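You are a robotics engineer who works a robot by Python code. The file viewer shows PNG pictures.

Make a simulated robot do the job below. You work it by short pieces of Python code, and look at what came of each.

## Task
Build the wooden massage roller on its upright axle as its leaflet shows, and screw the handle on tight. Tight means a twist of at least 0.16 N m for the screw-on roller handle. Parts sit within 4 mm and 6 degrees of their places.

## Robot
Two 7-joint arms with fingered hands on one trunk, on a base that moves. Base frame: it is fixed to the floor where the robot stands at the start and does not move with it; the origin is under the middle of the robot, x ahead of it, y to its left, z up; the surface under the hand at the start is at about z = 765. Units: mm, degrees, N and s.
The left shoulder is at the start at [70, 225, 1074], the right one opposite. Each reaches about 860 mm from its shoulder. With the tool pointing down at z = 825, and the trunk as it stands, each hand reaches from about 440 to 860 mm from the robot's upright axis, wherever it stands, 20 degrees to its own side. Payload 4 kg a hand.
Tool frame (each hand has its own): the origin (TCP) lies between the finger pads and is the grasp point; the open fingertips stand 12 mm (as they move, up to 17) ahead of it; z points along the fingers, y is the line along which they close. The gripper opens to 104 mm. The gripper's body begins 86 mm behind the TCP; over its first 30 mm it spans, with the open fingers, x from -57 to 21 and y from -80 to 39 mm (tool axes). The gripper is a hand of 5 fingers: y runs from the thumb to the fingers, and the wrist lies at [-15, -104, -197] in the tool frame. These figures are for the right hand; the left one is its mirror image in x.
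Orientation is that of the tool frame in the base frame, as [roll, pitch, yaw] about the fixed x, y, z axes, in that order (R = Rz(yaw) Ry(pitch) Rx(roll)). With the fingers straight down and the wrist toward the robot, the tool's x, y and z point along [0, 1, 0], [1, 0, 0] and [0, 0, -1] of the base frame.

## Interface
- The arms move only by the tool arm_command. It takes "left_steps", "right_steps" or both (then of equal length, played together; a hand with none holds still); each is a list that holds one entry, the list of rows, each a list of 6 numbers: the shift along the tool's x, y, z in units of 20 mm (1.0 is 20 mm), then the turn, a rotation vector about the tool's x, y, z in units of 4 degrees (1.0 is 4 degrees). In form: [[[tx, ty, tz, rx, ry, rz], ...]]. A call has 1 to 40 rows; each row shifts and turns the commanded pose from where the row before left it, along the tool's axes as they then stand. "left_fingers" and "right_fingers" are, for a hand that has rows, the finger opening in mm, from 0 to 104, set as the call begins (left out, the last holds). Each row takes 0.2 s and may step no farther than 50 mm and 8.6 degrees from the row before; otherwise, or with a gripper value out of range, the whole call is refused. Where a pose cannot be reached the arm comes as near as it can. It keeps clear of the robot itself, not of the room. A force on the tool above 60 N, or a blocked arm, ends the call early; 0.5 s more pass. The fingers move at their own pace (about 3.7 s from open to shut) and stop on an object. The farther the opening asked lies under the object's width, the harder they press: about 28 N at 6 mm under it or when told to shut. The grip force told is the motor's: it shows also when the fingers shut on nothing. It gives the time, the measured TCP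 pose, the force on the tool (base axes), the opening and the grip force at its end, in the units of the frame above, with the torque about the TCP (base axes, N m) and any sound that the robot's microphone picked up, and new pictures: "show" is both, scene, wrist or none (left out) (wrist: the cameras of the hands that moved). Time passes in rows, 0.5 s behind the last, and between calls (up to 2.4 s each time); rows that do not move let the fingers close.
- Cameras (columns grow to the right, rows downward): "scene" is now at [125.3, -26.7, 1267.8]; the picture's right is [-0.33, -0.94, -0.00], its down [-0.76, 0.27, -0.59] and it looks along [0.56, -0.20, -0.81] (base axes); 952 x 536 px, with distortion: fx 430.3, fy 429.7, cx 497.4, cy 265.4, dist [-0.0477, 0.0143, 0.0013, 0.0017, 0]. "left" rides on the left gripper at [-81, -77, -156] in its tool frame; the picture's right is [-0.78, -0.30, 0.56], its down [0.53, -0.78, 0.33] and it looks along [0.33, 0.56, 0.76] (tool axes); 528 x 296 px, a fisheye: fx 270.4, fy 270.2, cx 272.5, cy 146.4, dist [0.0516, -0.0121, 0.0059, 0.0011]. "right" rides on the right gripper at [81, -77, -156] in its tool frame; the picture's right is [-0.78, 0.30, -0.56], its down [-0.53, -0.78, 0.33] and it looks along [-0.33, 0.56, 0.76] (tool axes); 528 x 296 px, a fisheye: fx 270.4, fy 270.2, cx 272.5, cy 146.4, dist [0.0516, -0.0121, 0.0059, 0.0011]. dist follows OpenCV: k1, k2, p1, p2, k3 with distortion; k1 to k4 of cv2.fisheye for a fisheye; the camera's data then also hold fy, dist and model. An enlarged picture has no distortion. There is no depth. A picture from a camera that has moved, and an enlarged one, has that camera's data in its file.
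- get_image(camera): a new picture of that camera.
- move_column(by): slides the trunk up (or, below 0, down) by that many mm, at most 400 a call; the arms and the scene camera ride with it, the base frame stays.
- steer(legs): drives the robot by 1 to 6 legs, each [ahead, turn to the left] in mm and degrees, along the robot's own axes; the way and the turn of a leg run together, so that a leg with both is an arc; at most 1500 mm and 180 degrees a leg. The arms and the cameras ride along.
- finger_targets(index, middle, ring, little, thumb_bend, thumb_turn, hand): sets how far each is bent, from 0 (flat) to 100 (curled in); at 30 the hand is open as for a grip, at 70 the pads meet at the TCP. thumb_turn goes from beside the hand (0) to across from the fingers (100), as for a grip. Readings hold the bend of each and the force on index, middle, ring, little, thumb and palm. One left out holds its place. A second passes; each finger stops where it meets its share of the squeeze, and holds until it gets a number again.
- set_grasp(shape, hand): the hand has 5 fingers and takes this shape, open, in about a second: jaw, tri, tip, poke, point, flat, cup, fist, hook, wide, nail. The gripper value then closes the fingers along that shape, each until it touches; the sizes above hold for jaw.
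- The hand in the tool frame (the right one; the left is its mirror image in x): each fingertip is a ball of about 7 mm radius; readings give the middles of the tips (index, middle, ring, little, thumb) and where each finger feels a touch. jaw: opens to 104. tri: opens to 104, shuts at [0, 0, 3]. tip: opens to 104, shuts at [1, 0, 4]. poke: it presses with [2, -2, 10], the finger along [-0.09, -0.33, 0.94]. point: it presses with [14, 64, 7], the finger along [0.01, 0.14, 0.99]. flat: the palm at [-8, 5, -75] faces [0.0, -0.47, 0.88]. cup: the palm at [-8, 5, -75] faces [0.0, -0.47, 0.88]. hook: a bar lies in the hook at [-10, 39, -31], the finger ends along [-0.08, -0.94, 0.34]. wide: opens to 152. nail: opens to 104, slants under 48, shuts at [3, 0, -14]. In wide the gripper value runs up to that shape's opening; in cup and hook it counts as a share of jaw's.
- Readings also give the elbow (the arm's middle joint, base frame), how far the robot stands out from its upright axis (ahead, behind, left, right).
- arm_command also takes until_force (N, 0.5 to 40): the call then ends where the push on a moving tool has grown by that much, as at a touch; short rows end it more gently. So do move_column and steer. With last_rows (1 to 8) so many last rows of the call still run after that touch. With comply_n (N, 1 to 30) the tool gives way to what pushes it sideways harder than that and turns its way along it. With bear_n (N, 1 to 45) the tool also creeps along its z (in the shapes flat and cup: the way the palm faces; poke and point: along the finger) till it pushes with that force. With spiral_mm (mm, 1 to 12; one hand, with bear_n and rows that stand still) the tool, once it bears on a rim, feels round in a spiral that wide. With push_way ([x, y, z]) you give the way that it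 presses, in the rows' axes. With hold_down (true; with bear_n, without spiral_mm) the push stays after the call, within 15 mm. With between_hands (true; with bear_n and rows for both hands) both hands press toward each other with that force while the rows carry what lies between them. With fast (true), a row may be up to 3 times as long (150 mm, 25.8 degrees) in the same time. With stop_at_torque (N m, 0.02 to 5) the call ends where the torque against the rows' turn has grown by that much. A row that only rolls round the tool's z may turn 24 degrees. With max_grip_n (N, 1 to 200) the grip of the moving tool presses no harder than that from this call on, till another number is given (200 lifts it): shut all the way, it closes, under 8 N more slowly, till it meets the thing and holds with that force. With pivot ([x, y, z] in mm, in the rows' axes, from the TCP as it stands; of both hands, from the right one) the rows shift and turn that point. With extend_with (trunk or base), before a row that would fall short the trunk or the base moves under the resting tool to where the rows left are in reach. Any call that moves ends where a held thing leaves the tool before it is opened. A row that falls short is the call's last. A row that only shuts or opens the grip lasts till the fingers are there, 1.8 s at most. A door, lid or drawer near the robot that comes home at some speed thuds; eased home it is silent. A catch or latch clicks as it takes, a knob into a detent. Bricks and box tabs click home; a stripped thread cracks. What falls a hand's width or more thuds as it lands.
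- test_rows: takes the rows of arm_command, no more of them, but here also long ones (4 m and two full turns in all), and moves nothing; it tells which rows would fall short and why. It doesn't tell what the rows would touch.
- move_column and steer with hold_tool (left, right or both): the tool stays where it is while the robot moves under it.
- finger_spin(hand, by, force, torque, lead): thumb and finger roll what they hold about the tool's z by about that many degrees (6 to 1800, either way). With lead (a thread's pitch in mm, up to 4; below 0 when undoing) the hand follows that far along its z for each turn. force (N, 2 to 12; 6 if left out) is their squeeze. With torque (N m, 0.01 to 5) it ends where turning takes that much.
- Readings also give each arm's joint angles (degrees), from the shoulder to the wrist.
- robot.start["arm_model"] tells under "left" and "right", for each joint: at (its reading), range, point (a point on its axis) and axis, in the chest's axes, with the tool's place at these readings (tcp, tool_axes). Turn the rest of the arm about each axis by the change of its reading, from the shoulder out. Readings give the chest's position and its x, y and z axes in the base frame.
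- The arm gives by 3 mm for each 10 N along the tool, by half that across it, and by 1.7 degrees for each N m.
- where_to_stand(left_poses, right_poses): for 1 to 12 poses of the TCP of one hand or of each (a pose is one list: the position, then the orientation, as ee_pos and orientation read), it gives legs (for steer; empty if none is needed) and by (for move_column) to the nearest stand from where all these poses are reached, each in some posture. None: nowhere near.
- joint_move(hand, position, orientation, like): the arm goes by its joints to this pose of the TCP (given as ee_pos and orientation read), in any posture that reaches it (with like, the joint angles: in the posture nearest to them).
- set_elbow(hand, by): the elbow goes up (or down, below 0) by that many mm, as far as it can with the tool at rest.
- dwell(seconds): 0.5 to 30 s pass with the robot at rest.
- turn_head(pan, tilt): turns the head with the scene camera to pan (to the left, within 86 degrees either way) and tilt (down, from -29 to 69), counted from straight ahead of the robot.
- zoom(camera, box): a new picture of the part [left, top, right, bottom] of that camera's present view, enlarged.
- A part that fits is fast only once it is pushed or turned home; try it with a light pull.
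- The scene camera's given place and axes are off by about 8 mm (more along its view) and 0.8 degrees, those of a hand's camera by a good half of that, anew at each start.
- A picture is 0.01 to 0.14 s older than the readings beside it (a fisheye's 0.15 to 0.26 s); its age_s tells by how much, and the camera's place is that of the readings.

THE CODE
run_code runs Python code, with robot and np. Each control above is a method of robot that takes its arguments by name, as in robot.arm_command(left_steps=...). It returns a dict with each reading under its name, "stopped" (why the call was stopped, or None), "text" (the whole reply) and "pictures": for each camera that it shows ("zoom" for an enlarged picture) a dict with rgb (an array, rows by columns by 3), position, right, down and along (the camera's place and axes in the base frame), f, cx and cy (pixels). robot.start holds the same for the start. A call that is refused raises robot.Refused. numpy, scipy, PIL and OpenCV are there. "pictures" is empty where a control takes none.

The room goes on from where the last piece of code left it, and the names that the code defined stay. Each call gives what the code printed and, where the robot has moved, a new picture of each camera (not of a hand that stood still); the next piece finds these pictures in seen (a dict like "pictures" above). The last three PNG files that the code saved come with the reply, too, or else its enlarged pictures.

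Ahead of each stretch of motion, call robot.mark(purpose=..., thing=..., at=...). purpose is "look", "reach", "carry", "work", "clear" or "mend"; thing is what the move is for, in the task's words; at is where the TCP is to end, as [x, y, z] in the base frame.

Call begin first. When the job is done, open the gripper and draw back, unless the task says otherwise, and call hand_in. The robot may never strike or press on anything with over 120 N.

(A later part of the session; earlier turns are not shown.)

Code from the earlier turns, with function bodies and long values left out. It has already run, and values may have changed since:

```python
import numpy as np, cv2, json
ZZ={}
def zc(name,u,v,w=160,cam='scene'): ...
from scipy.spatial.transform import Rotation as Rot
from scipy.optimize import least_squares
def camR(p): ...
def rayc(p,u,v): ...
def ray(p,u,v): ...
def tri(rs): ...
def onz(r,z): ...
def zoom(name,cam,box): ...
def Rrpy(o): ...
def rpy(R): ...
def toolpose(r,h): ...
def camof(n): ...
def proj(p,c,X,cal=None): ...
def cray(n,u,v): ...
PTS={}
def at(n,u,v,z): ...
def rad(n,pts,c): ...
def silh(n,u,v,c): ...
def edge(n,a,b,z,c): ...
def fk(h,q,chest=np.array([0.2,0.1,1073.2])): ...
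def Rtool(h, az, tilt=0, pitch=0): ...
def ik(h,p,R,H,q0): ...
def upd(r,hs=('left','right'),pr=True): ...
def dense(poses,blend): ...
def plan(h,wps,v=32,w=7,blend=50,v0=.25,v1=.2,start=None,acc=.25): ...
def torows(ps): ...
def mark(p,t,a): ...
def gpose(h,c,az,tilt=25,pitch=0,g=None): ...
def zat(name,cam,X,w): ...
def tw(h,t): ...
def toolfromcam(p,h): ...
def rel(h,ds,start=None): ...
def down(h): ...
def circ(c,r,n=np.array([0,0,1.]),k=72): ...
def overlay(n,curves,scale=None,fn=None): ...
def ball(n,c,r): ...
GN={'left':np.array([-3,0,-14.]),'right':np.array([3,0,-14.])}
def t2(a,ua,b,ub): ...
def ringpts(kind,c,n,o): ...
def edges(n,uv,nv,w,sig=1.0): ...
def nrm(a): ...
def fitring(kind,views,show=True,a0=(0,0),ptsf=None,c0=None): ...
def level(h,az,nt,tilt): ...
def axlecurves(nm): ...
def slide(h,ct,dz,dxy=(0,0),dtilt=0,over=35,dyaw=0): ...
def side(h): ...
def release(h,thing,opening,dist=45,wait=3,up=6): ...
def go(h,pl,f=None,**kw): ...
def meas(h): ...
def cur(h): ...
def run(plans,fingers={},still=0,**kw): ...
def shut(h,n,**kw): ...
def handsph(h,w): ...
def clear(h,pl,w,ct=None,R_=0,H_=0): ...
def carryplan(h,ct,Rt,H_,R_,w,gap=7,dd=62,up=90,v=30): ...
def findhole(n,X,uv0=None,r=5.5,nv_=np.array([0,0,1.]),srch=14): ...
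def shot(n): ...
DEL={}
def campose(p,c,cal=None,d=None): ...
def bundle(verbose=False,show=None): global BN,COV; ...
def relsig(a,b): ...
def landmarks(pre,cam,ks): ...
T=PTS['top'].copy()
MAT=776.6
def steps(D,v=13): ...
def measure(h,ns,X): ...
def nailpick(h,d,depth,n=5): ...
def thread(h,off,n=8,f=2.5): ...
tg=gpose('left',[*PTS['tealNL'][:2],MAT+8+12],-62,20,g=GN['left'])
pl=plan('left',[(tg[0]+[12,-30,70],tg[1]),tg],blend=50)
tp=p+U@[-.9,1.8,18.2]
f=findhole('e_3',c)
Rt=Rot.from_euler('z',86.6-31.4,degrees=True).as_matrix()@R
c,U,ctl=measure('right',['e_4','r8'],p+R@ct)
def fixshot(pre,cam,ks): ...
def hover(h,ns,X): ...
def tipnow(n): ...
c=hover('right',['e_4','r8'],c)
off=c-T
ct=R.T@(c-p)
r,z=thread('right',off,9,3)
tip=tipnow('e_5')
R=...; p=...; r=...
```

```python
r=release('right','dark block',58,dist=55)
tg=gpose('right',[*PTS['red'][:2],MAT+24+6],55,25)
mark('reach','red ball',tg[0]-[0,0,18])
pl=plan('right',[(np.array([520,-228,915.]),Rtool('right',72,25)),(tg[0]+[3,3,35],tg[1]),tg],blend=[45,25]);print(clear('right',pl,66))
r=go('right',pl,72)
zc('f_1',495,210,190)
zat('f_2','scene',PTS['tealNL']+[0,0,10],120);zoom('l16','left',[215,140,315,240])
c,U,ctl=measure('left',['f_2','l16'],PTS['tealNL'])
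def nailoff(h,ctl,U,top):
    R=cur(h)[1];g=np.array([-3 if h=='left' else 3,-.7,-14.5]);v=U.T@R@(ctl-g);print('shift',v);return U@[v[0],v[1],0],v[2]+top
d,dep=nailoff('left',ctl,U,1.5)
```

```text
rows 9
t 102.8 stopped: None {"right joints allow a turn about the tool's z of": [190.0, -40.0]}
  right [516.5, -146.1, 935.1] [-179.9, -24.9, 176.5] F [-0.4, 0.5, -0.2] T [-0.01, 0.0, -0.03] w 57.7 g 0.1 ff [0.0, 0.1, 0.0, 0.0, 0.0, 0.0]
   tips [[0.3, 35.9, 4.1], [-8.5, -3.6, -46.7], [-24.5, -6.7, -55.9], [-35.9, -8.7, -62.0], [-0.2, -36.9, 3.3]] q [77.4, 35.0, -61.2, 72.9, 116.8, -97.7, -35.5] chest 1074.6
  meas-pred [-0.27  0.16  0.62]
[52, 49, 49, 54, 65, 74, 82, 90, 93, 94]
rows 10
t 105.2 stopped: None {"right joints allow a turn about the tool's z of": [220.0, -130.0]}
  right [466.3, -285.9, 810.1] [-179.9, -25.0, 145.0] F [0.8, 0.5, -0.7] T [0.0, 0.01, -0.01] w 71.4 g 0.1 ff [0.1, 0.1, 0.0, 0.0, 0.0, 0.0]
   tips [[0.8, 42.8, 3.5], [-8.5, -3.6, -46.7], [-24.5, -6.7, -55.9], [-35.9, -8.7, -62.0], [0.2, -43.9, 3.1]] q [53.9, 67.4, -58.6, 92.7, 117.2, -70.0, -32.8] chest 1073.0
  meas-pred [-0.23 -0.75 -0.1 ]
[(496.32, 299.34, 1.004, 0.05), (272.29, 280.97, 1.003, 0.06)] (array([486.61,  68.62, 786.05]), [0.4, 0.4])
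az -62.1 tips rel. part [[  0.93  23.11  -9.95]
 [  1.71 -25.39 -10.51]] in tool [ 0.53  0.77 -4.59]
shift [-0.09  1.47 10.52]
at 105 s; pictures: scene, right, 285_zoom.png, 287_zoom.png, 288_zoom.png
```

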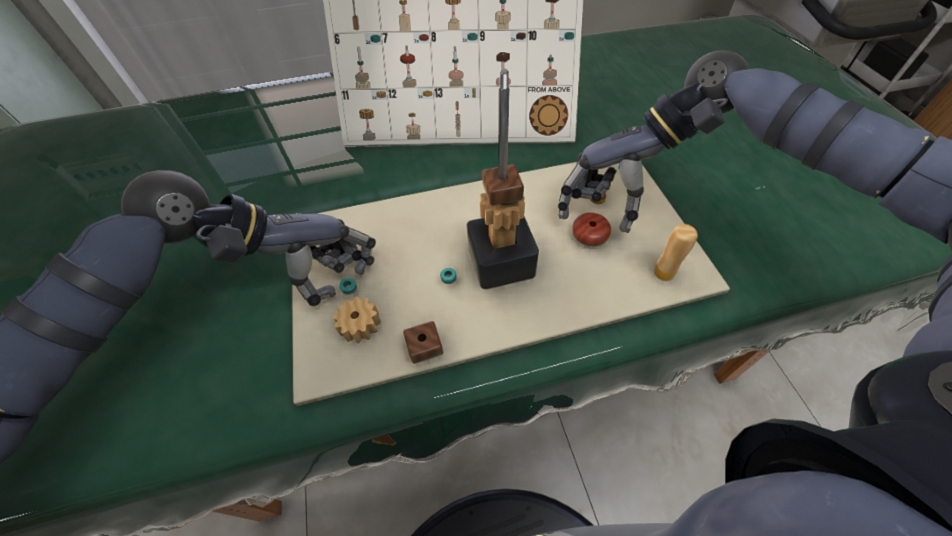

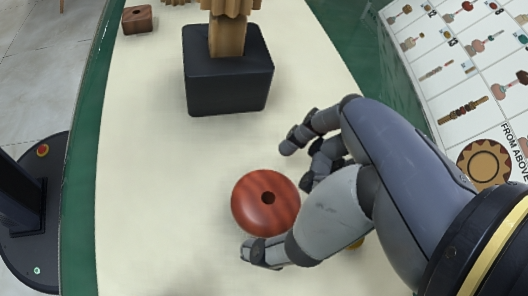

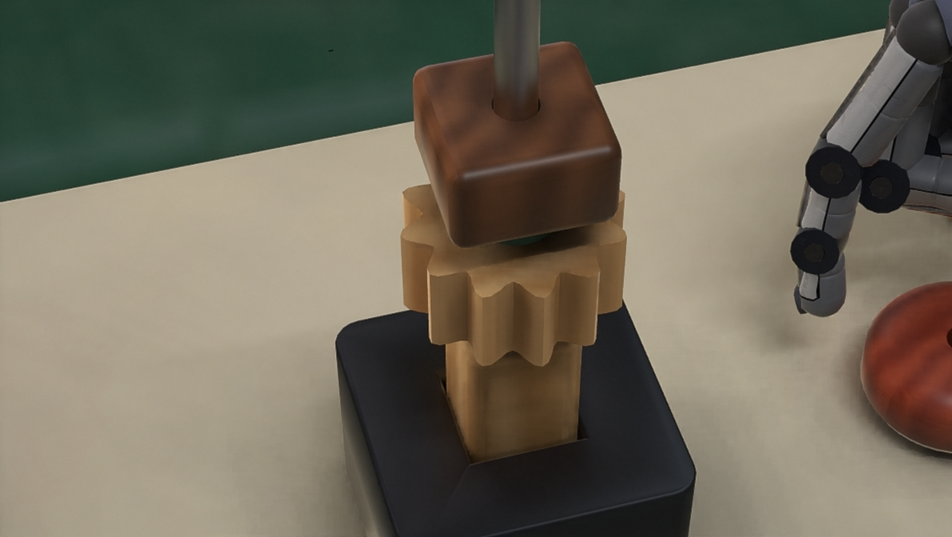

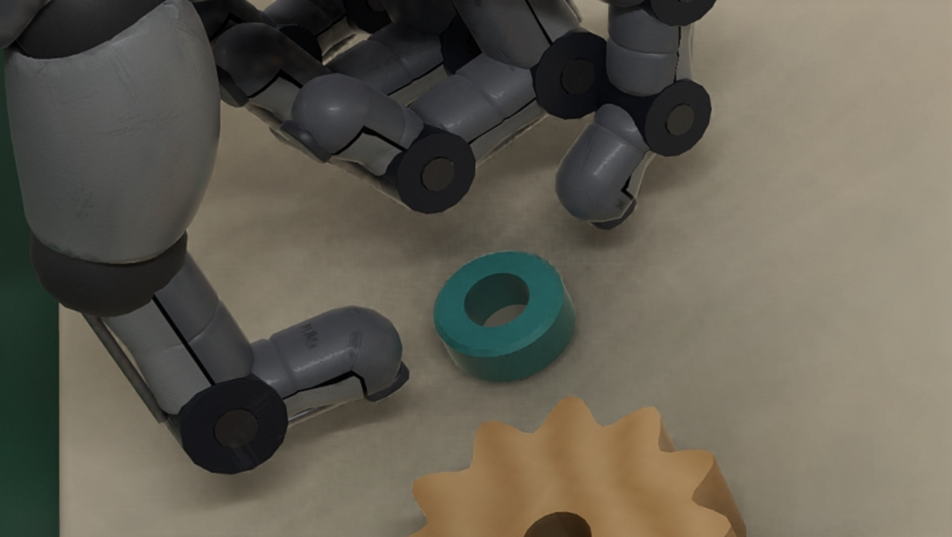

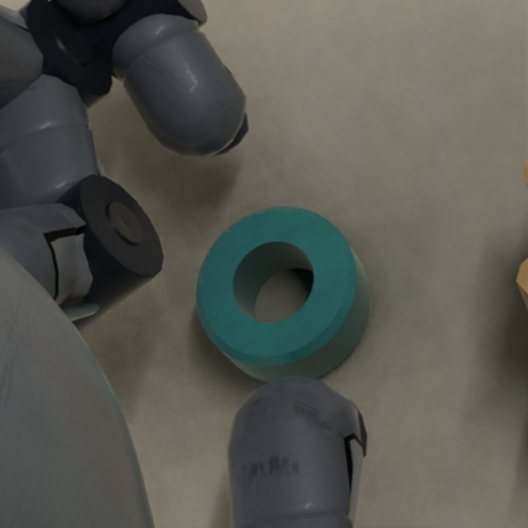

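```python
mark('reach','teal spacer',cur('left')[0]-[0,0,11])
r=nailpick('left',U@[-.3,.7,0],11.2)
zat('f_3','scene',PTS['tealNL']+[0,0,10],120);zoom('l17','left',[215,140,315,240])
c,U,ctl=measure('left',['f_3','l17'],PTS['tealNL'])
f=findhole('l17',c);assert np.hypot(f[0]-252,f[1]-258)<12 and 14<r['left_width']<22
mark('carry','teal spacer',np.r_[T[:2],932])
def tealover(pre,lp,seat,lm,az=-62,**kw):
    global ct
    ct=np.array([-3.2,-.3,-14.3]);Rt=Rtool('left',az,20.3)
    r=go('left',carryplan('left',ct,Rt,10,11,17,gap=6,dd=50,**kw))
    zat(pre,'scene',T+[0,0,8],120);zoom(lp,'left',[215,140,315,240]);fixshot(lp,'left',lm)
    p,R=cur('left');cc=hover('left',[pre,lp],p+R@ct)
    c,n,uv=fitring('teal',{k:findhole(k,cc)[:2] for k in [pre,lp]},False)
    for nm in [pre,lp]: overlay(nm,axlecurves(nm)+[circ(cc,5.5,n)])
    return cc,n
c,n=tealover('f_4','l18',0,['tealR'])
```

```text
rows 10
t 107.2 stopped: stopped in row 8 (left hand): the force on the tool changed by as much as was asked; the commanded pose now lies on the row's line, as far along as the tool got {'left_touch': [None, None, None, None, [3.5, -26.4, -6.6]], "left joints allow a turn about the tool's z of": [150.0, -200.0], 'stopped in row 8 (left hand)': "the force on the tool changed by as much as was asked; the commanded pose now lies on the row's line, as far along as the tool got"}
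  left [484.3, 67.3, 770.9] [179.9, 20.1, 27.8] F [0.0, 0.3, 0.8] T [0.05, 0.01, -0.01] w 34.6 g 0.1 ff [0.1, 0.1, 0.0, 0.1, 0.3, 0.0]
   tips [[-2.0, 23.9, -14.2], [8.9, -4.2, -46.8], [24.8, -6.7, -54.2], [36.1, -7.7, -61.7], [-1.5, -24.6, -15.1]] q [50.0, 37.1, -55.4, 96.7, 86.7, -68.0, -11.0] chest 1073.0
  meas-pred [-0.68  0.65  3.46]
rows 1
t 109.1 stopped: None {'left_touch': [[-2.4, 10.5, -11.3], None, None, None, [-2.2, -13.7, -13.0]], "left joints allow a turn about the tool's z of": [150.0, -200.0]}
  left [484.5, 67.6, 770.6] [179.8, 20.1, 27.8] F [-0.4, 0.9, 2.8] T [0.03, 0.02, 0.0] w 16.1 g 4.5 ff [8.2, 0.0, 0.0, 0.0, 8.1, 0.0]
   tips [[-3.1, 15.0, -13.0], [8.1, -4.4, -54.8], [25.3, -7.3, -62.2], [36.1, -6.8, -67.8], [-3.5, -16.8, -14.1]] q [49.9, 37.1, -55.4, 96.6, 86.8, -68.0, -11.2] chest 1073.0
  meas-pred [ 0.46  0.69 -0.4 ]
[(497.02, 304.5, 1.004, 0.06), (249.69, 254.48, 1.0, 0.07)] (array([486.68,  68.84, 785.32]), [0.3, 0.3])
az -62.1 tips rel. part [[ -0.41  14.83   2.06]
 [ -0.41 -16.97   0.98]] in tool [ -3.43   0.17 -15.12]
clearance [172, 172, 172, 170, 165, 155, 141, 125, 108, 91, 75, 59, 45, 32, 17, 5, 3, 2, 2]
rows 19
t 113.5 stopped: None {'left_touch': [[-1.9, 9.8, -11.7], None, None, None, [-2.6, -10.9, -14.4]], "left joints allow a turn about the tool's z of": [80.0, -110.0]}
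  left [460.0, -146.6, 1063.1] [-179.7, 20.4, 28.1] F [0.5, 0.4, 0.5] T [-0.01, 0.0, 0.01] w 15.6 g 4.8 ff [7.0, 0.0, 0.0, 0.1, 6.3, 0.0]
   tips [[-3.1, 15.0, -13.0], [8.1, -3.1, -56.0], [25.1, -5.4, -64.3], [37.1, -5.1, -69.9], [-2.4, -16.3, -15.2]] q [87.5, 3.6, -54.8, 82.6, 89.3, -83.5, 22.5] chest 1072.9
  meas-pred [ 0.39 -1.85 -1.92]
shot [-0.3  -0.21 -0.02  0.04 -0.06 -0.01]
offset [ 1.3  -1.43 14.91] [0.2, 0.2] [(486.65, 202.9, 1.002, 0.21), (246.14, 256.49, 0.998, 0.02)]
lean of normal toward x,y [0.28 0.85] centre [ 461.63 -144.53 1077.89] [0.2, 0.2] depth [-2.26 -0.31] med res 0.14 {'f_4': array([486.63, 202.89]), 'l18': array([245.9 , 256.35])}
at 114 s; pictures: scene, left, ov_f_4.png, ov_l18.png
```

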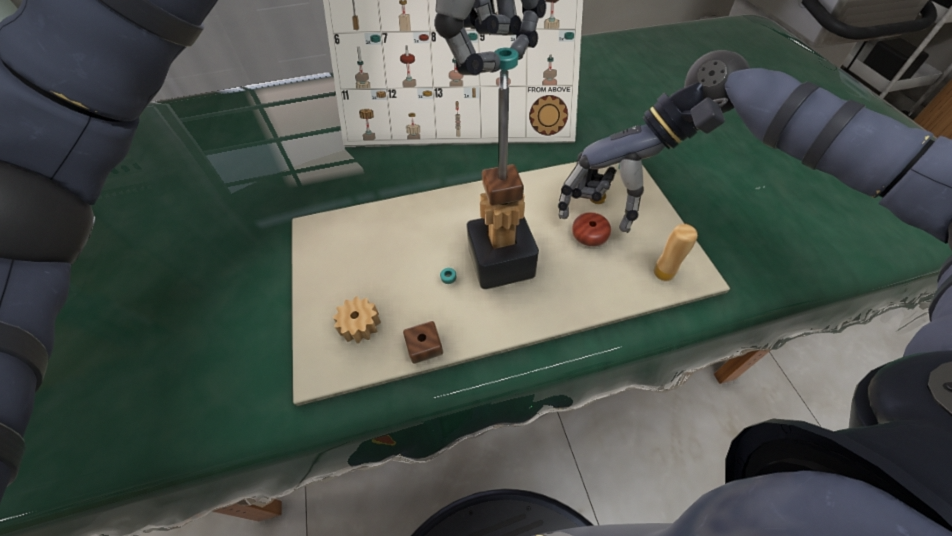

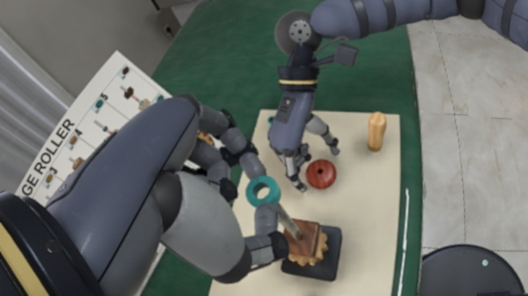

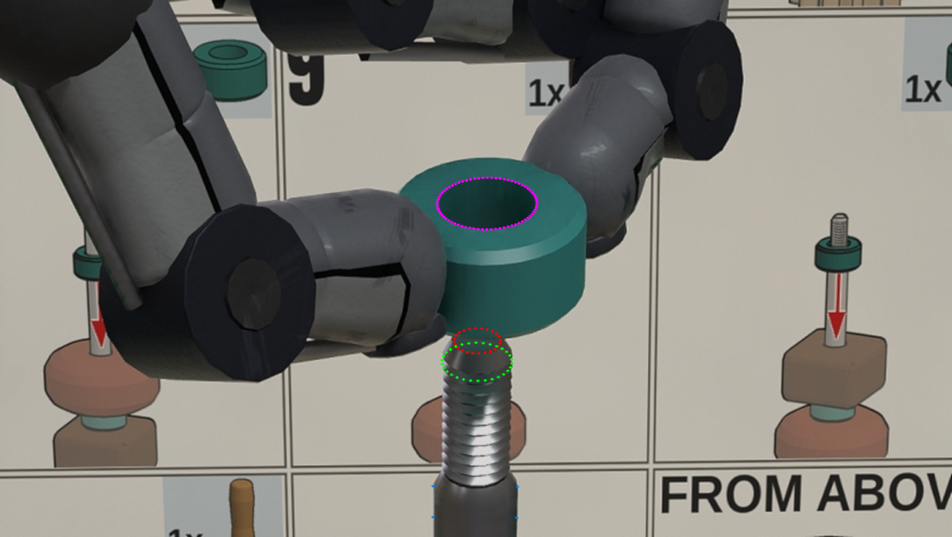

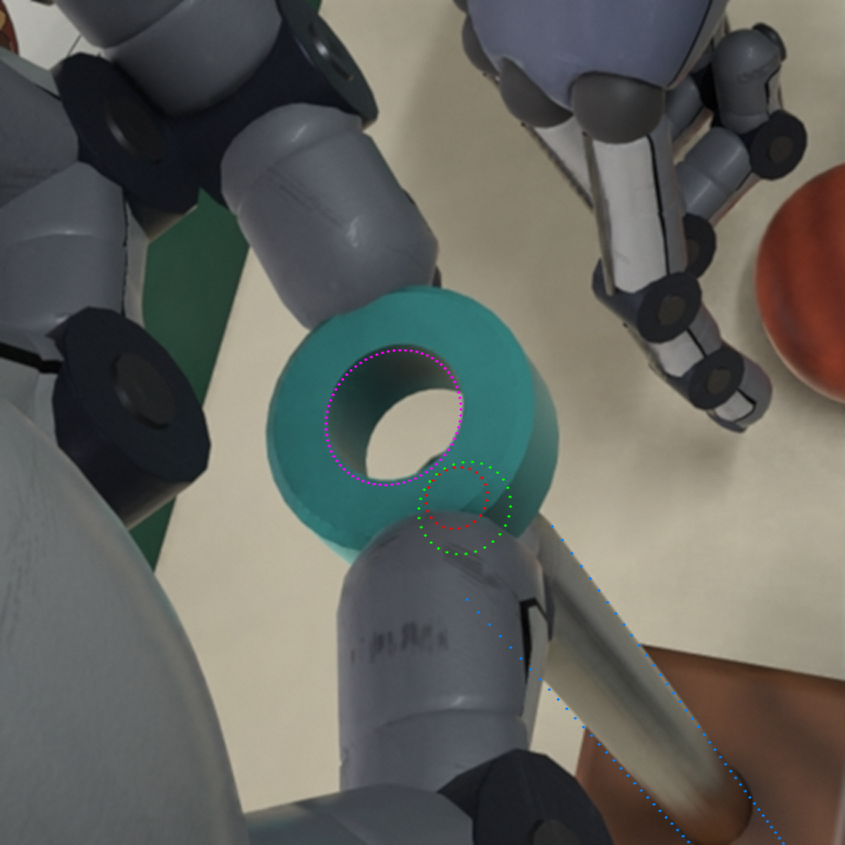

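```python
Tt=t2('f_4',proj(ZZ['f_4'],'scene',T),'l18',proj(ZZ['l18'],'left',T)+[-4,-5]);off=c-Tt[0];print(Tt,off)
off=.7*off+.3*(c-T);assert np.linalg.norm(off[:2])<2.5
print('block top',silh('f_1',515.5,105.5,T))
p,R=cur('left');ct=R.T@(T+off-p)
r,z=thread('left',off)
tip=tipnow('f_5')
if r['stopped'] is None and np.linalg.norm(tip-T)<2.5:
    r=go('left',slide('left',ct,steps(z-946),(T-tip)[:2],3))
    p,R=cur('left');print(p+R@ct);zat('f_6','scene',p+R@ct,140)
```

```text
(array([ 461.21, -143.44, 1062.44]), [0.2, 0.2]) [ 0.42 -0.87 15.42]
block top (0.07, 935.8)
rows 10
t 116.0 stopped: None {'left_touch': [[-1.7, 10.8, -10.9], None, None, None, [-2.5, -12.5, -15.0]], "left joints allow a turn about the tool's z of": [90.0, -110.0]}
  left [460.1, -144.1, 1027.0] [-179.7, 20.4, 28.1] F [0.4, -0.4, -0.2] T [0.02, -0.03, -0.01] w 15.6 g 5.8 ff [6.5, 0.1, 0.1, 0.0, 5.9, 0.1]
   tips [[-3.1, 15.0, -13.0], [8.1, -3.1, -56.0], [25.1, -5.4, -64.3], [37.1, -5.1, -69.9], [-3.7, -17.0, -15.5]] q [83.2, 5.1, -56.5, 86.0, 86.9, -81.2, 22.4] chest 1072.9
  meas-pred [ 1.03  0.67 -1.06]
tip (476.98, 214.15, 1.027, 0.11) [ 0.16 -0.04  0.  ]
rows 12
t 118.6 stopped: None {'left_touch': [[-1.1, 11.6, -11.3], None, None, None, [-2.1, -10.3, -13.9]], "left joints allow a turn about the tool's z of": [90.0, -130.0]}
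  left [457.4, -145.3, 931.0] [-179.8, 23.5, 28.1] F [0.4, 0.7, 0.7] T [0.0, -0.03, 0.0] w 16.2 g 5.5 ff [7.6, 0.1, 0.0, 0.0, 6.7, 0.0]
   tips [[-3.1, 15.0, -13.0], [8.1, -3.1, -56.0], [25.1, -5.4, -64.3], [37.1, -5.1, -69.9], [-1.7, -16.0, -15.2]] q [72.5, 8.3, -61.3, 89.5, 82.9, -73.7, 19.4] chest 1072.6
  meas-pred [-0.44 -0.77 -0.2 ]
[ 460.37 -142.89  945.62]
at 119 s; pictures: scene, left, 309_zoom.png, 314_zoom.png
```

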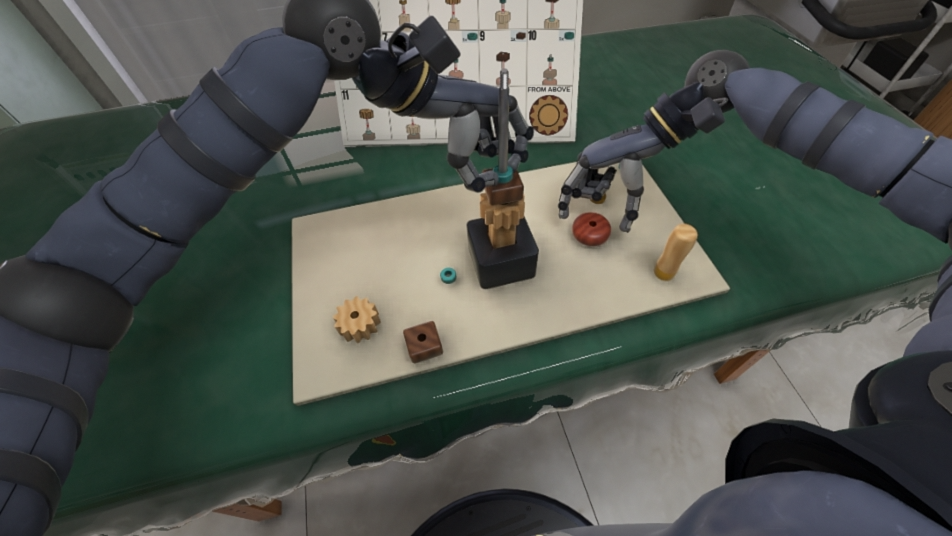

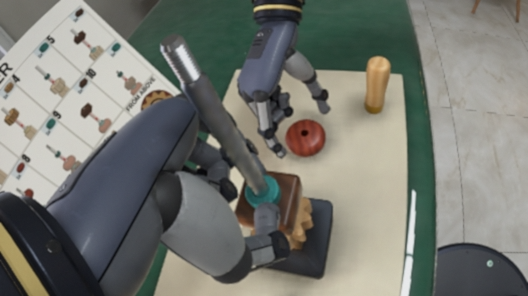

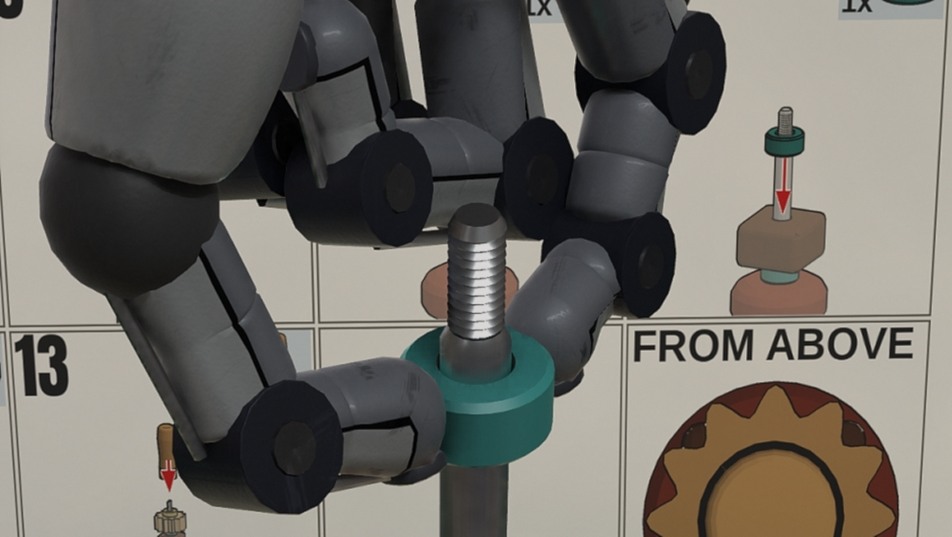

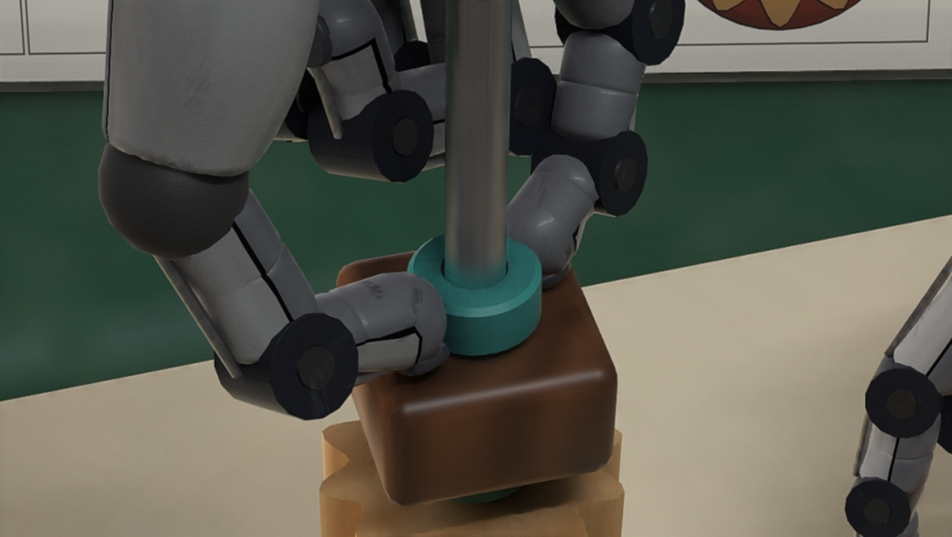

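```python
def release(h,thing,opening,dist=45,wait=3,up=6,rise=0):
    p,R=cur(h);tg=p+side(h)*dist+[0,0,up];mark('clear',thing,tg)
    pre=[(p+[0,0,rise*i/wait],R) for i in range(wait)]
    pl=plan(h,[(tg,R)],v=20,v0=.2,v1=.5,start=(p+[0,0,rise],R));return run({h:pre+pl},{h:opening})
r=release('left','teal spacer',34,rise=1.8)
tg=gpose('left',[*PTS['tealM'][:2],MAT+8+12],-20,20,g=GN['left'])
mark('reach','teal spacer',tg[0]-[0,0,12])
pl=plan('left',[(np.array([500,-72,905.]),Rtool('left',-42,21)),(tg[0]+[3,2,62],tg[1]),tg],blend=[25,30],v=26);print(clear('left',pl,34))
r=go('left',pl,34)
zc('g_1',495,210,190)
zat('g_2','scene',PTS['red']+[0,0,0],130);zoom('r9b','right',[200,130,340,270])
c,U,ctl=measure('right',['g_2','r9b'],PTS['red'])
```

```text
rows 8
t 122.1 stopped: None {"left joints allow a turn about the tool's z of": [80.0, -130.0]}
  left [496.8, -125.1, 937.5] [-179.7, 23.6, 28.1] F [-0.1, -0.3, 0.0] T [-0.02, 0.01, 0.02] w 33.8 g 0.2 ff [0.0, 0.0, 0.1, 0.0, 0.0, 0.0]
   tips [[-2.9, 24.5, -14.2], [7.9, -3.7, -47.1], [24.9, -7.2, -56.2], [37.2, -8.7, -62.1], [-1.3, -24.7, -15.0]] q [73.7, 8.9, -59.0, 82.0, 86.2, -75.6, 11.6] chest 1072.6
  meas-pred [-0.37 -1.74 -0.51]
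[34, 36, 40, 48, 57, 60, 59, 58, 58, 57, 57, 56]
rows 12
t 125.0 stopped: None {"left joints allow a turn about the tool's z of": [220.0, -110.0]}
  left [457.0, -67.0, 781.9] [-180.0, 20.1, 70.0] F [0.6, -1.1, 0.1] T [0.02, 0.0, 0.01] w 34.5 g 0.1 ff [0.0, 0.0, 0.0, 0.1, 0.0, 0.0]
   tips [[-2.9, 24.5, -14.2], [7.9, -3.7, -47.1], [24.9, -7.2, -56.2], [37.2, -8.7, -62.1], [-1.3, -24.7, -15.0]] q [54.6, 24.4, -72.7, 114.4, 35.8, -70.1, 69.8] chest 1073.0
  meas-pred [-0.18 -0.05 -0.54]
[(472.35, 271.94, 0.999, 0.0), (260.66, 235.12, 1.007, 0.01)] (array([ 464.58, -284.1 ,  799.9 ]), [0.2, 0.2])
az 55.0 tips rel. part [[  0.11  41.85  -7.31]
 [ -0.6  -44.85  -7.68]] in tool [-2.42  0.98 10.2 ]
at 125 s; pictures: scene, left, 321_zoom.png, 323_zoom.png, 324_zoom.png
```

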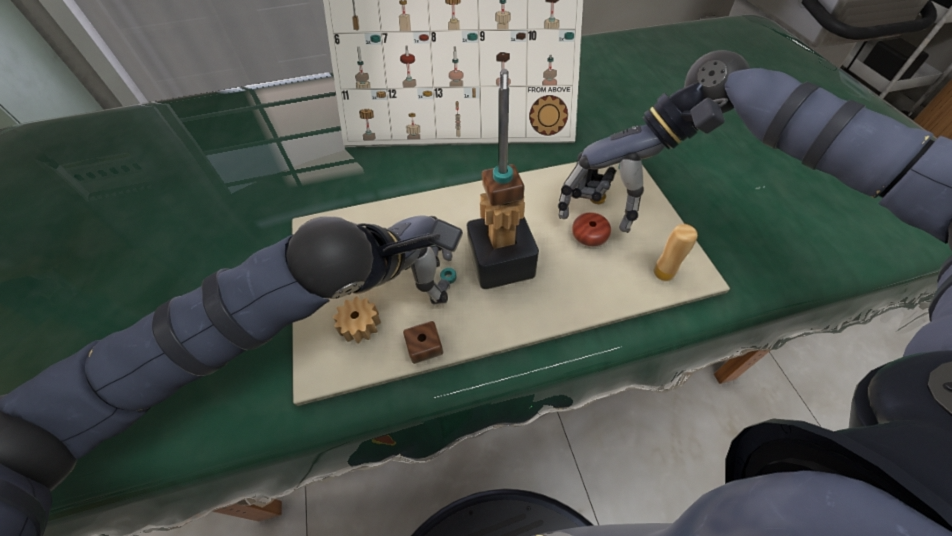

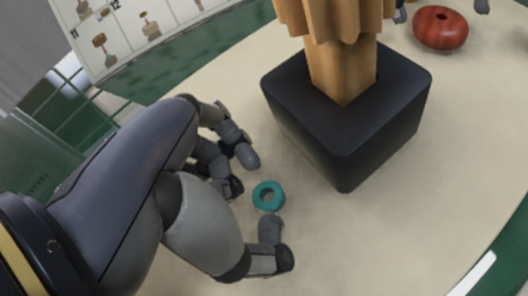

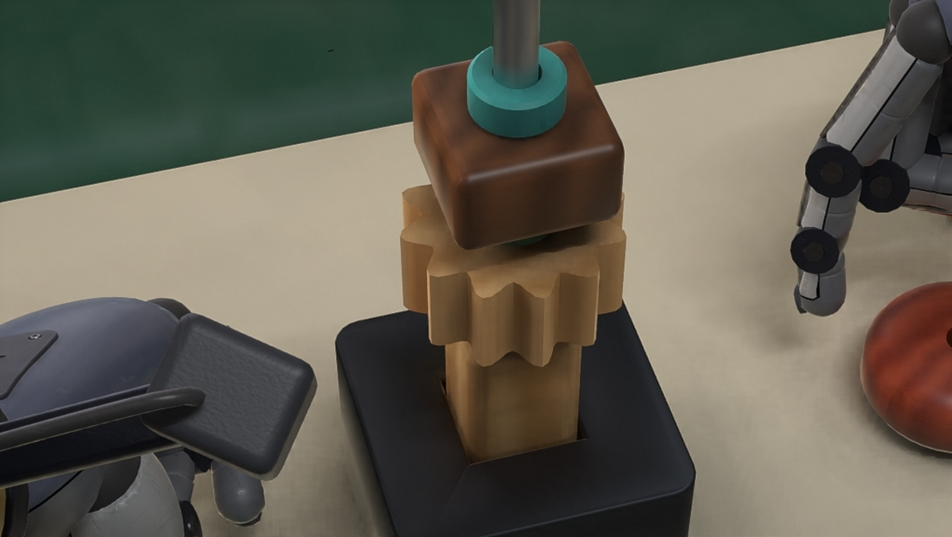

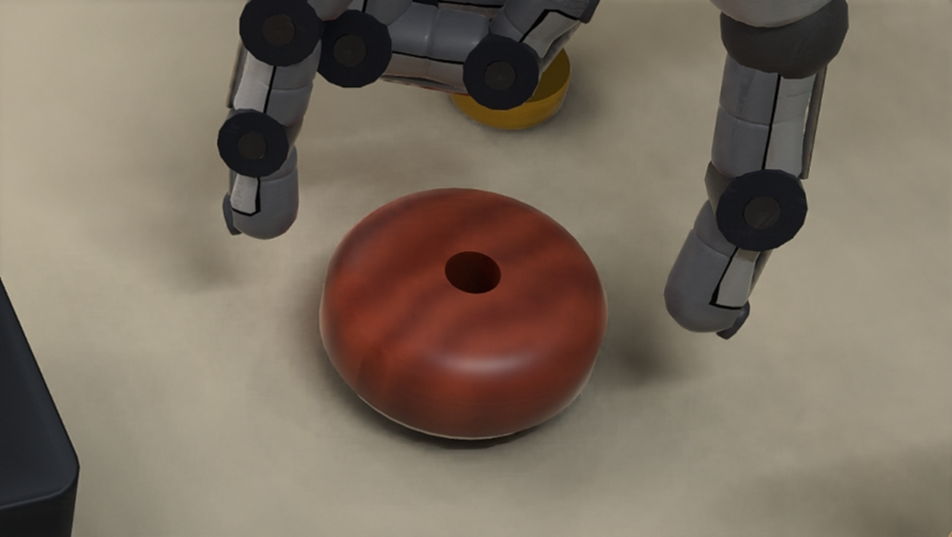

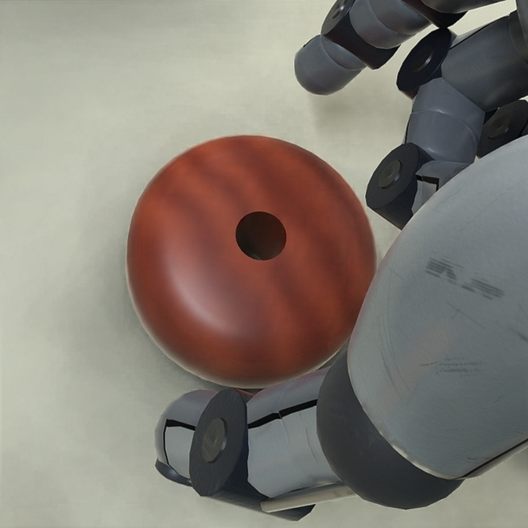

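```python
print('block yaw before',edge('f_1',(470,246),(608,221),912.5,T),'after',edge('g_1',(478,248),(610,219),912.5,T),edge('g_1',(425,69),(558,42),935,T),edge('f_1',(428,66),(560,43),935,T))
p,R=cur('right');tp=p+U@[.3,1.8,19.0]
mark('reach','red ball',tp)
r=go('right',plan('right',[(tp,R)],v=10))
r=shut('right',8)
zat('g_3','scene',PTS['red']+[0,0,0],130);zoom('r11','right',[200,130,340,270])
c,U,ctl=measure('right',['g_3','r11'],PTS['red'])
```

```text
block yaw before (-95.1, 17.8) after (-92.3, 18.1) (-92.4, -18.4) (-94.6, -18.5)
rows 5
t 126.5 stopped: None {"right joints allow a turn about the tool's z of": [220.0, -130.0]}
  right [468.5, -283.9, 791.9] [-179.9, -25.0, 145.0] F [-0.1, 0.0, 0.4] T [0.0, 0.04, -0.01] w 71.4 g 0.0 ff [0.0, 0.0, 0.0, 0.0, 0.0, 0.0]
   tips [[0.8, 42.8, 3.5], [-8.5, -3.6, -46.7], [-24.5, -6.7, -55.9], [-35.9, -8.7, -62.0], [0.2, -43.9, 3.1]] q [52.1, 66.5, -59.0, 91.6, 116.6, -68.5, -34.4] chest 1073.0
  meas-pred [ 0.72 -1.06  1.19]
rows 1
t 128.0 stopped: None {'left_mean force': [-0.03, -0.1, 0.21], 'right_mean force': [0.1, 0.16, -0.02], 'right_touch': [[0.3, 25.2, 4.2], None, None, None, [0.0, -30.1, 3.1]], "right joints allow a turn about the tool's z of": [220.0, -130.0]}
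  right [468.7, -283.8, 791.9] [-179.9, -25.0, 145.0] F [-0.7, -0.3, 0.5] T [-0.05, -0.04, 0.0] w 49.9 g 7.7 ff [7.5, 0.1, 0.1, 0.0, 7.5, 0.0]
   tips [[0.2, 30.3, 4.1], [-8.4, -2.6, -51.6], [-25.1, -6.5, -59.4], [-35.7, -7.8, -65.7], [0.1, -35.4, 3.4]] q [52.1, 66.5, -59.0, 91.6, 116.6, -68.5, -34.4] chest 1073.0
  meas-pred [ 0.65 -0.68  0.84]
[(473.82, 271.67, 0.999, 0.0), (275.22, 207.23, 1.013, 0.01)] (array([ 465.22, -284.54,  799.61]), [0.2, 0.2])
az 54.9 tips rel. part [[ -0.19  30.65  10.94]
 [ -0.58 -35.05  10.22]] in tool [ 4.94 -0.37 -5.69]
at 128 s; pictures: scene, right, 332_zoom.png, 333_zoom.png
```

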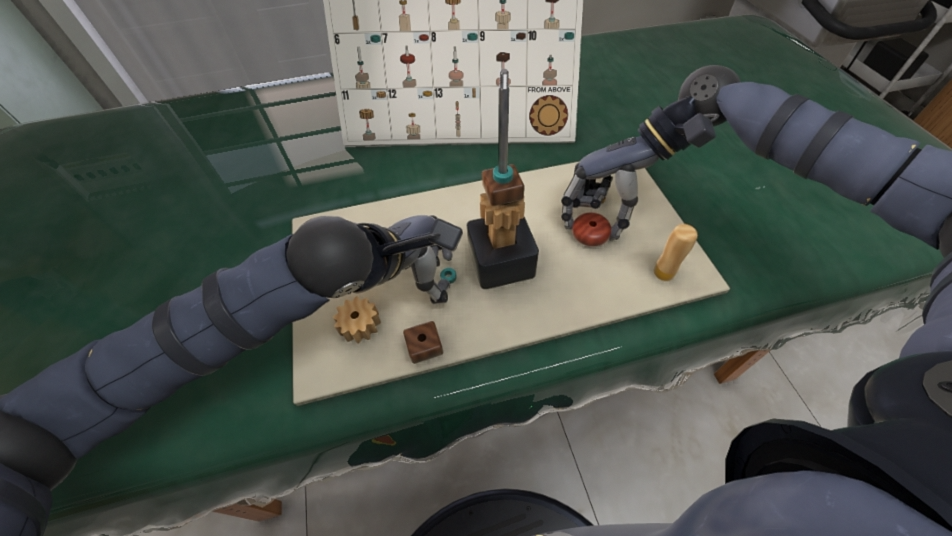

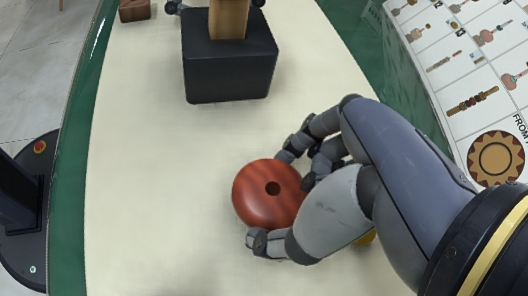

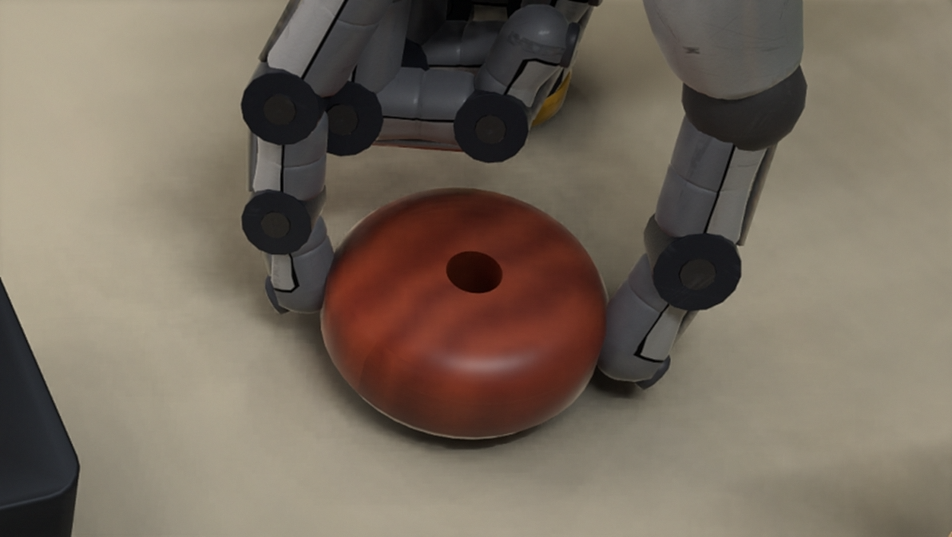

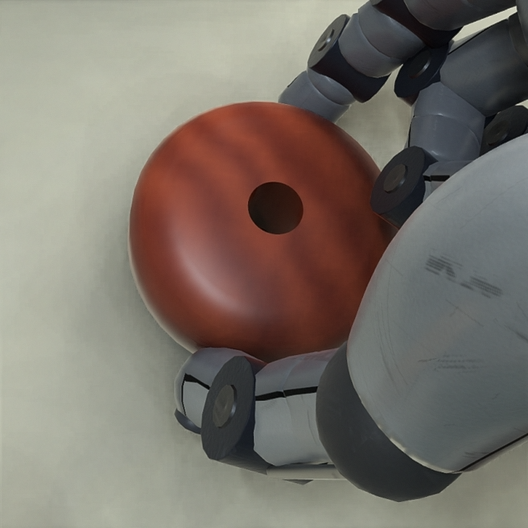

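```python
p,R=cur('right');f=findhole('g_3',c);c=at('g_3',f[0],f[1],800.3);ct=R.T@(c-p);print(ct)
mark('carry','red ball',np.r_[T[:2],969.5]-R@ct)
r=go('right',carryplan('right',ct,R,24,27,50))
zat('g_4','scene',T+[0,0,15],150);zoom('r12','right',[200,130,340,270])
p,R=cur('right');c=hover('right',['g_4','r12'],p+R@ct)
```

```text
[ 5.82 -1.49 -6.9 ]
clearance [98, 98, 98, 98, 95, 90, 83, 74, 65, 56, 48, 41, 35, 25, 21, 18, 10, 7]
rows 18
t 132.1 stopped: None {'right_touch': [[-0.4, 25.9, 3.9], None, None, None, [-0.6, -30.5, 3.3]], "right joints allow a turn about the tool's z of": [160.0, -80.0]}
  right [462.6, -142.0, 1084.0] [-179.9, -25.0, 145.0] F [-0.8, 0.6, -0.3] T [0.01, -0.03, 0.0] w 48.2 g 7.7 ff [7.5, 0.0, 0.0, 0.0, 7.5, 0.0]
   tips [[0.2, 30.3, 4.1], [-9.4, -1.8, -58.5], [-25.0, -3.7, -66.6], [-38.2, -6.8, -70.2], [0.1, -35.4, 3.4]] q [87.9, 48.3, -52.9, 96.9, 116.5, -87.9, 9.8] chest 1072.9
  meas-pred [-1.12  0.92 -0.78]
offset [-1.38  0.71 30.3 ] [0.2, 0.2] [(479.23, 163.96, 1.004, 0.22), (274.35, 207.96, 1.003, 0.04)]
at 132 s; pictures: scene, right, 339_zoom.png, 340_zoom.png
```

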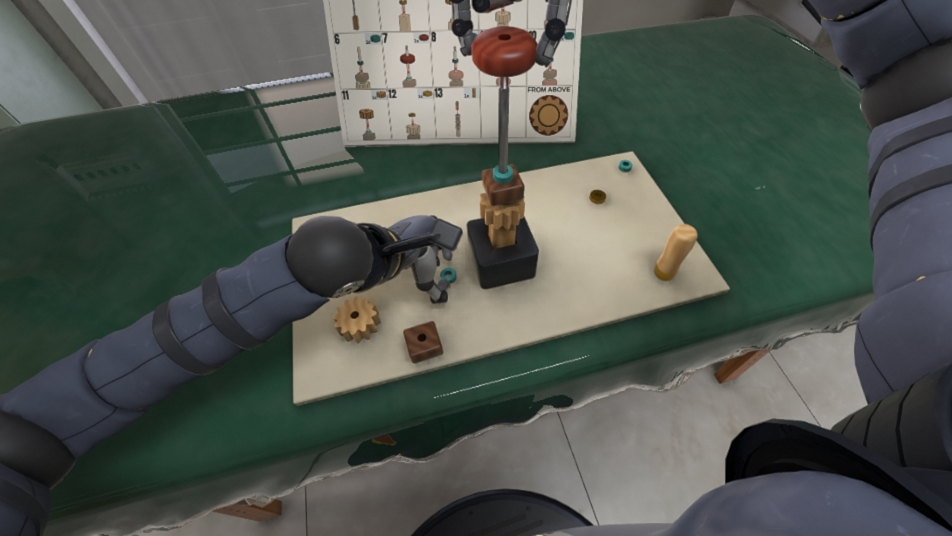

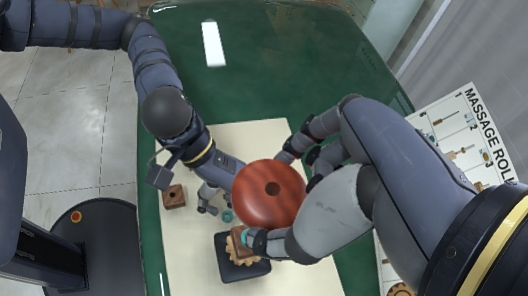

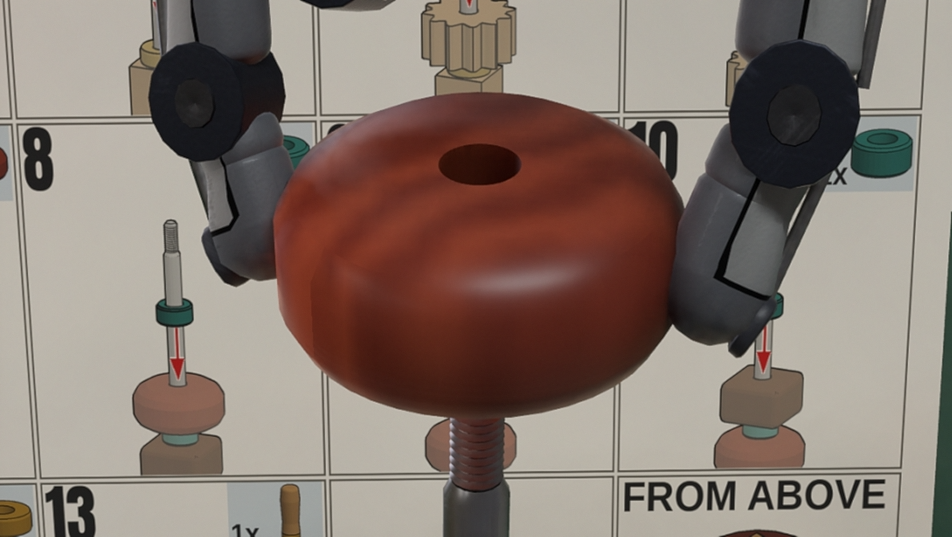

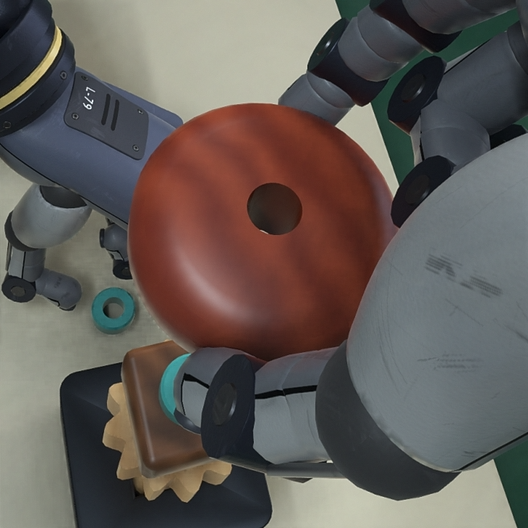

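```python
print([silh('g_4',u,v,T) for u,v in [(443,520),(509.5,520)]],'teal top',silh('g_1',517.5,72.5,T))
fixshot('r12','right',['tealM','blockL']);c=hover('right',['g_4','r12'],c);off=c-T
assert np.linalg.norm(off[:2])<3
p,R=cur('right');ct=R.T@(c-p)
r,z=thread('right',off,9,3)
tip=tipnow('g_5')
if r['stopped'] is None and np.linalg.norm(tip-T)<2.5:
    r=go('right',slide('right',ct,steps(z-969.8),(T-tip)[:2]))
    p,R=cur('right');print(p+R@ct);zat('g_6','scene',p+R@ct-[0,0,20],170)
```

```text
[(-4.94, 1040.2), (5.04, 1040.3)] teal top (0.4, 945.6)
shot [ 0.04  0.23  0.02 -0.04  0.01 -0.  ]
offset [-1.21  0.64 30.22] [0.1, 0.1] [(479.27, 163.93, 1.002, 0.23), (274.33, 207.96, 1.005, 0.03)]
rows 11
t 134.8 stopped: None {'right_touch': [[0.3, 24.8, 4.1], None, None, None, [0.8, -30.0, 3.3]], "right joints allow a turn about the tool's z of": [170.0, -90.0]}
  right [466.0, -141.3, 1044.6] [-179.9, -25.0, 145.0] F [-1.0, -0.3, -1.2] T [-0.03, -0.04, 0.03] w 48.9 g 7.4 ff [7.7, 0.0, 0.0, 0.1, 7.9, 0.0]
   tips [[-1.3, 29.3, 3.5], [-9.4, -1.8, -58.5], [-25.0, -3.7, -66.6], [-38.2, -6.8, -70.2], [1.3, -35.6, 3.6]] q [83.7, 50.6, -54.9, 100.0, 115.1, -83.5, 7.3] chest 1072.7
  meas-pred [0.78 1.7  0.05]
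tip (474.43, 212.37, 1.015, 0.2) [0.59 0.28 0.  ]
rows 11
t 137.3 stopped: None {'right_touch': [[-0.2, 24.6, 3.5], None, None, None, [0.3, -29.5, 3.0]], "right joints allow a turn about the tool's z of": [200.0, -110.0]}
  right [463.9, -143.6, 961.2] [-179.9, -25.0, 145.0] F [-1.2, 0.3, -0.1] T [-0.01, 0.0, 0.0] w 49.0 g 8.3 ff [7.8, 0.0, 0.0, 0.0, 7.8, 0.0]
   tips [[-0.2, 30.5, 4.4], [-9.4, -1.8, -58.5], [-25.0, -3.7, -66.6], [-38.2, -6.8, -70.2], [0.5, -36.4, 2.7]] q [73.0, 53.9, -56.4, 104.9, 110.3, -75.8, 2.2] chest 1072.7
  meas-pred [-0.23 -0.27  0.38]
[ 459.9  -142.73  969.93]
at 137 s; pictures: scene, right, 345_zoom.png, 349_zoom.png, 354_zoom.png
```

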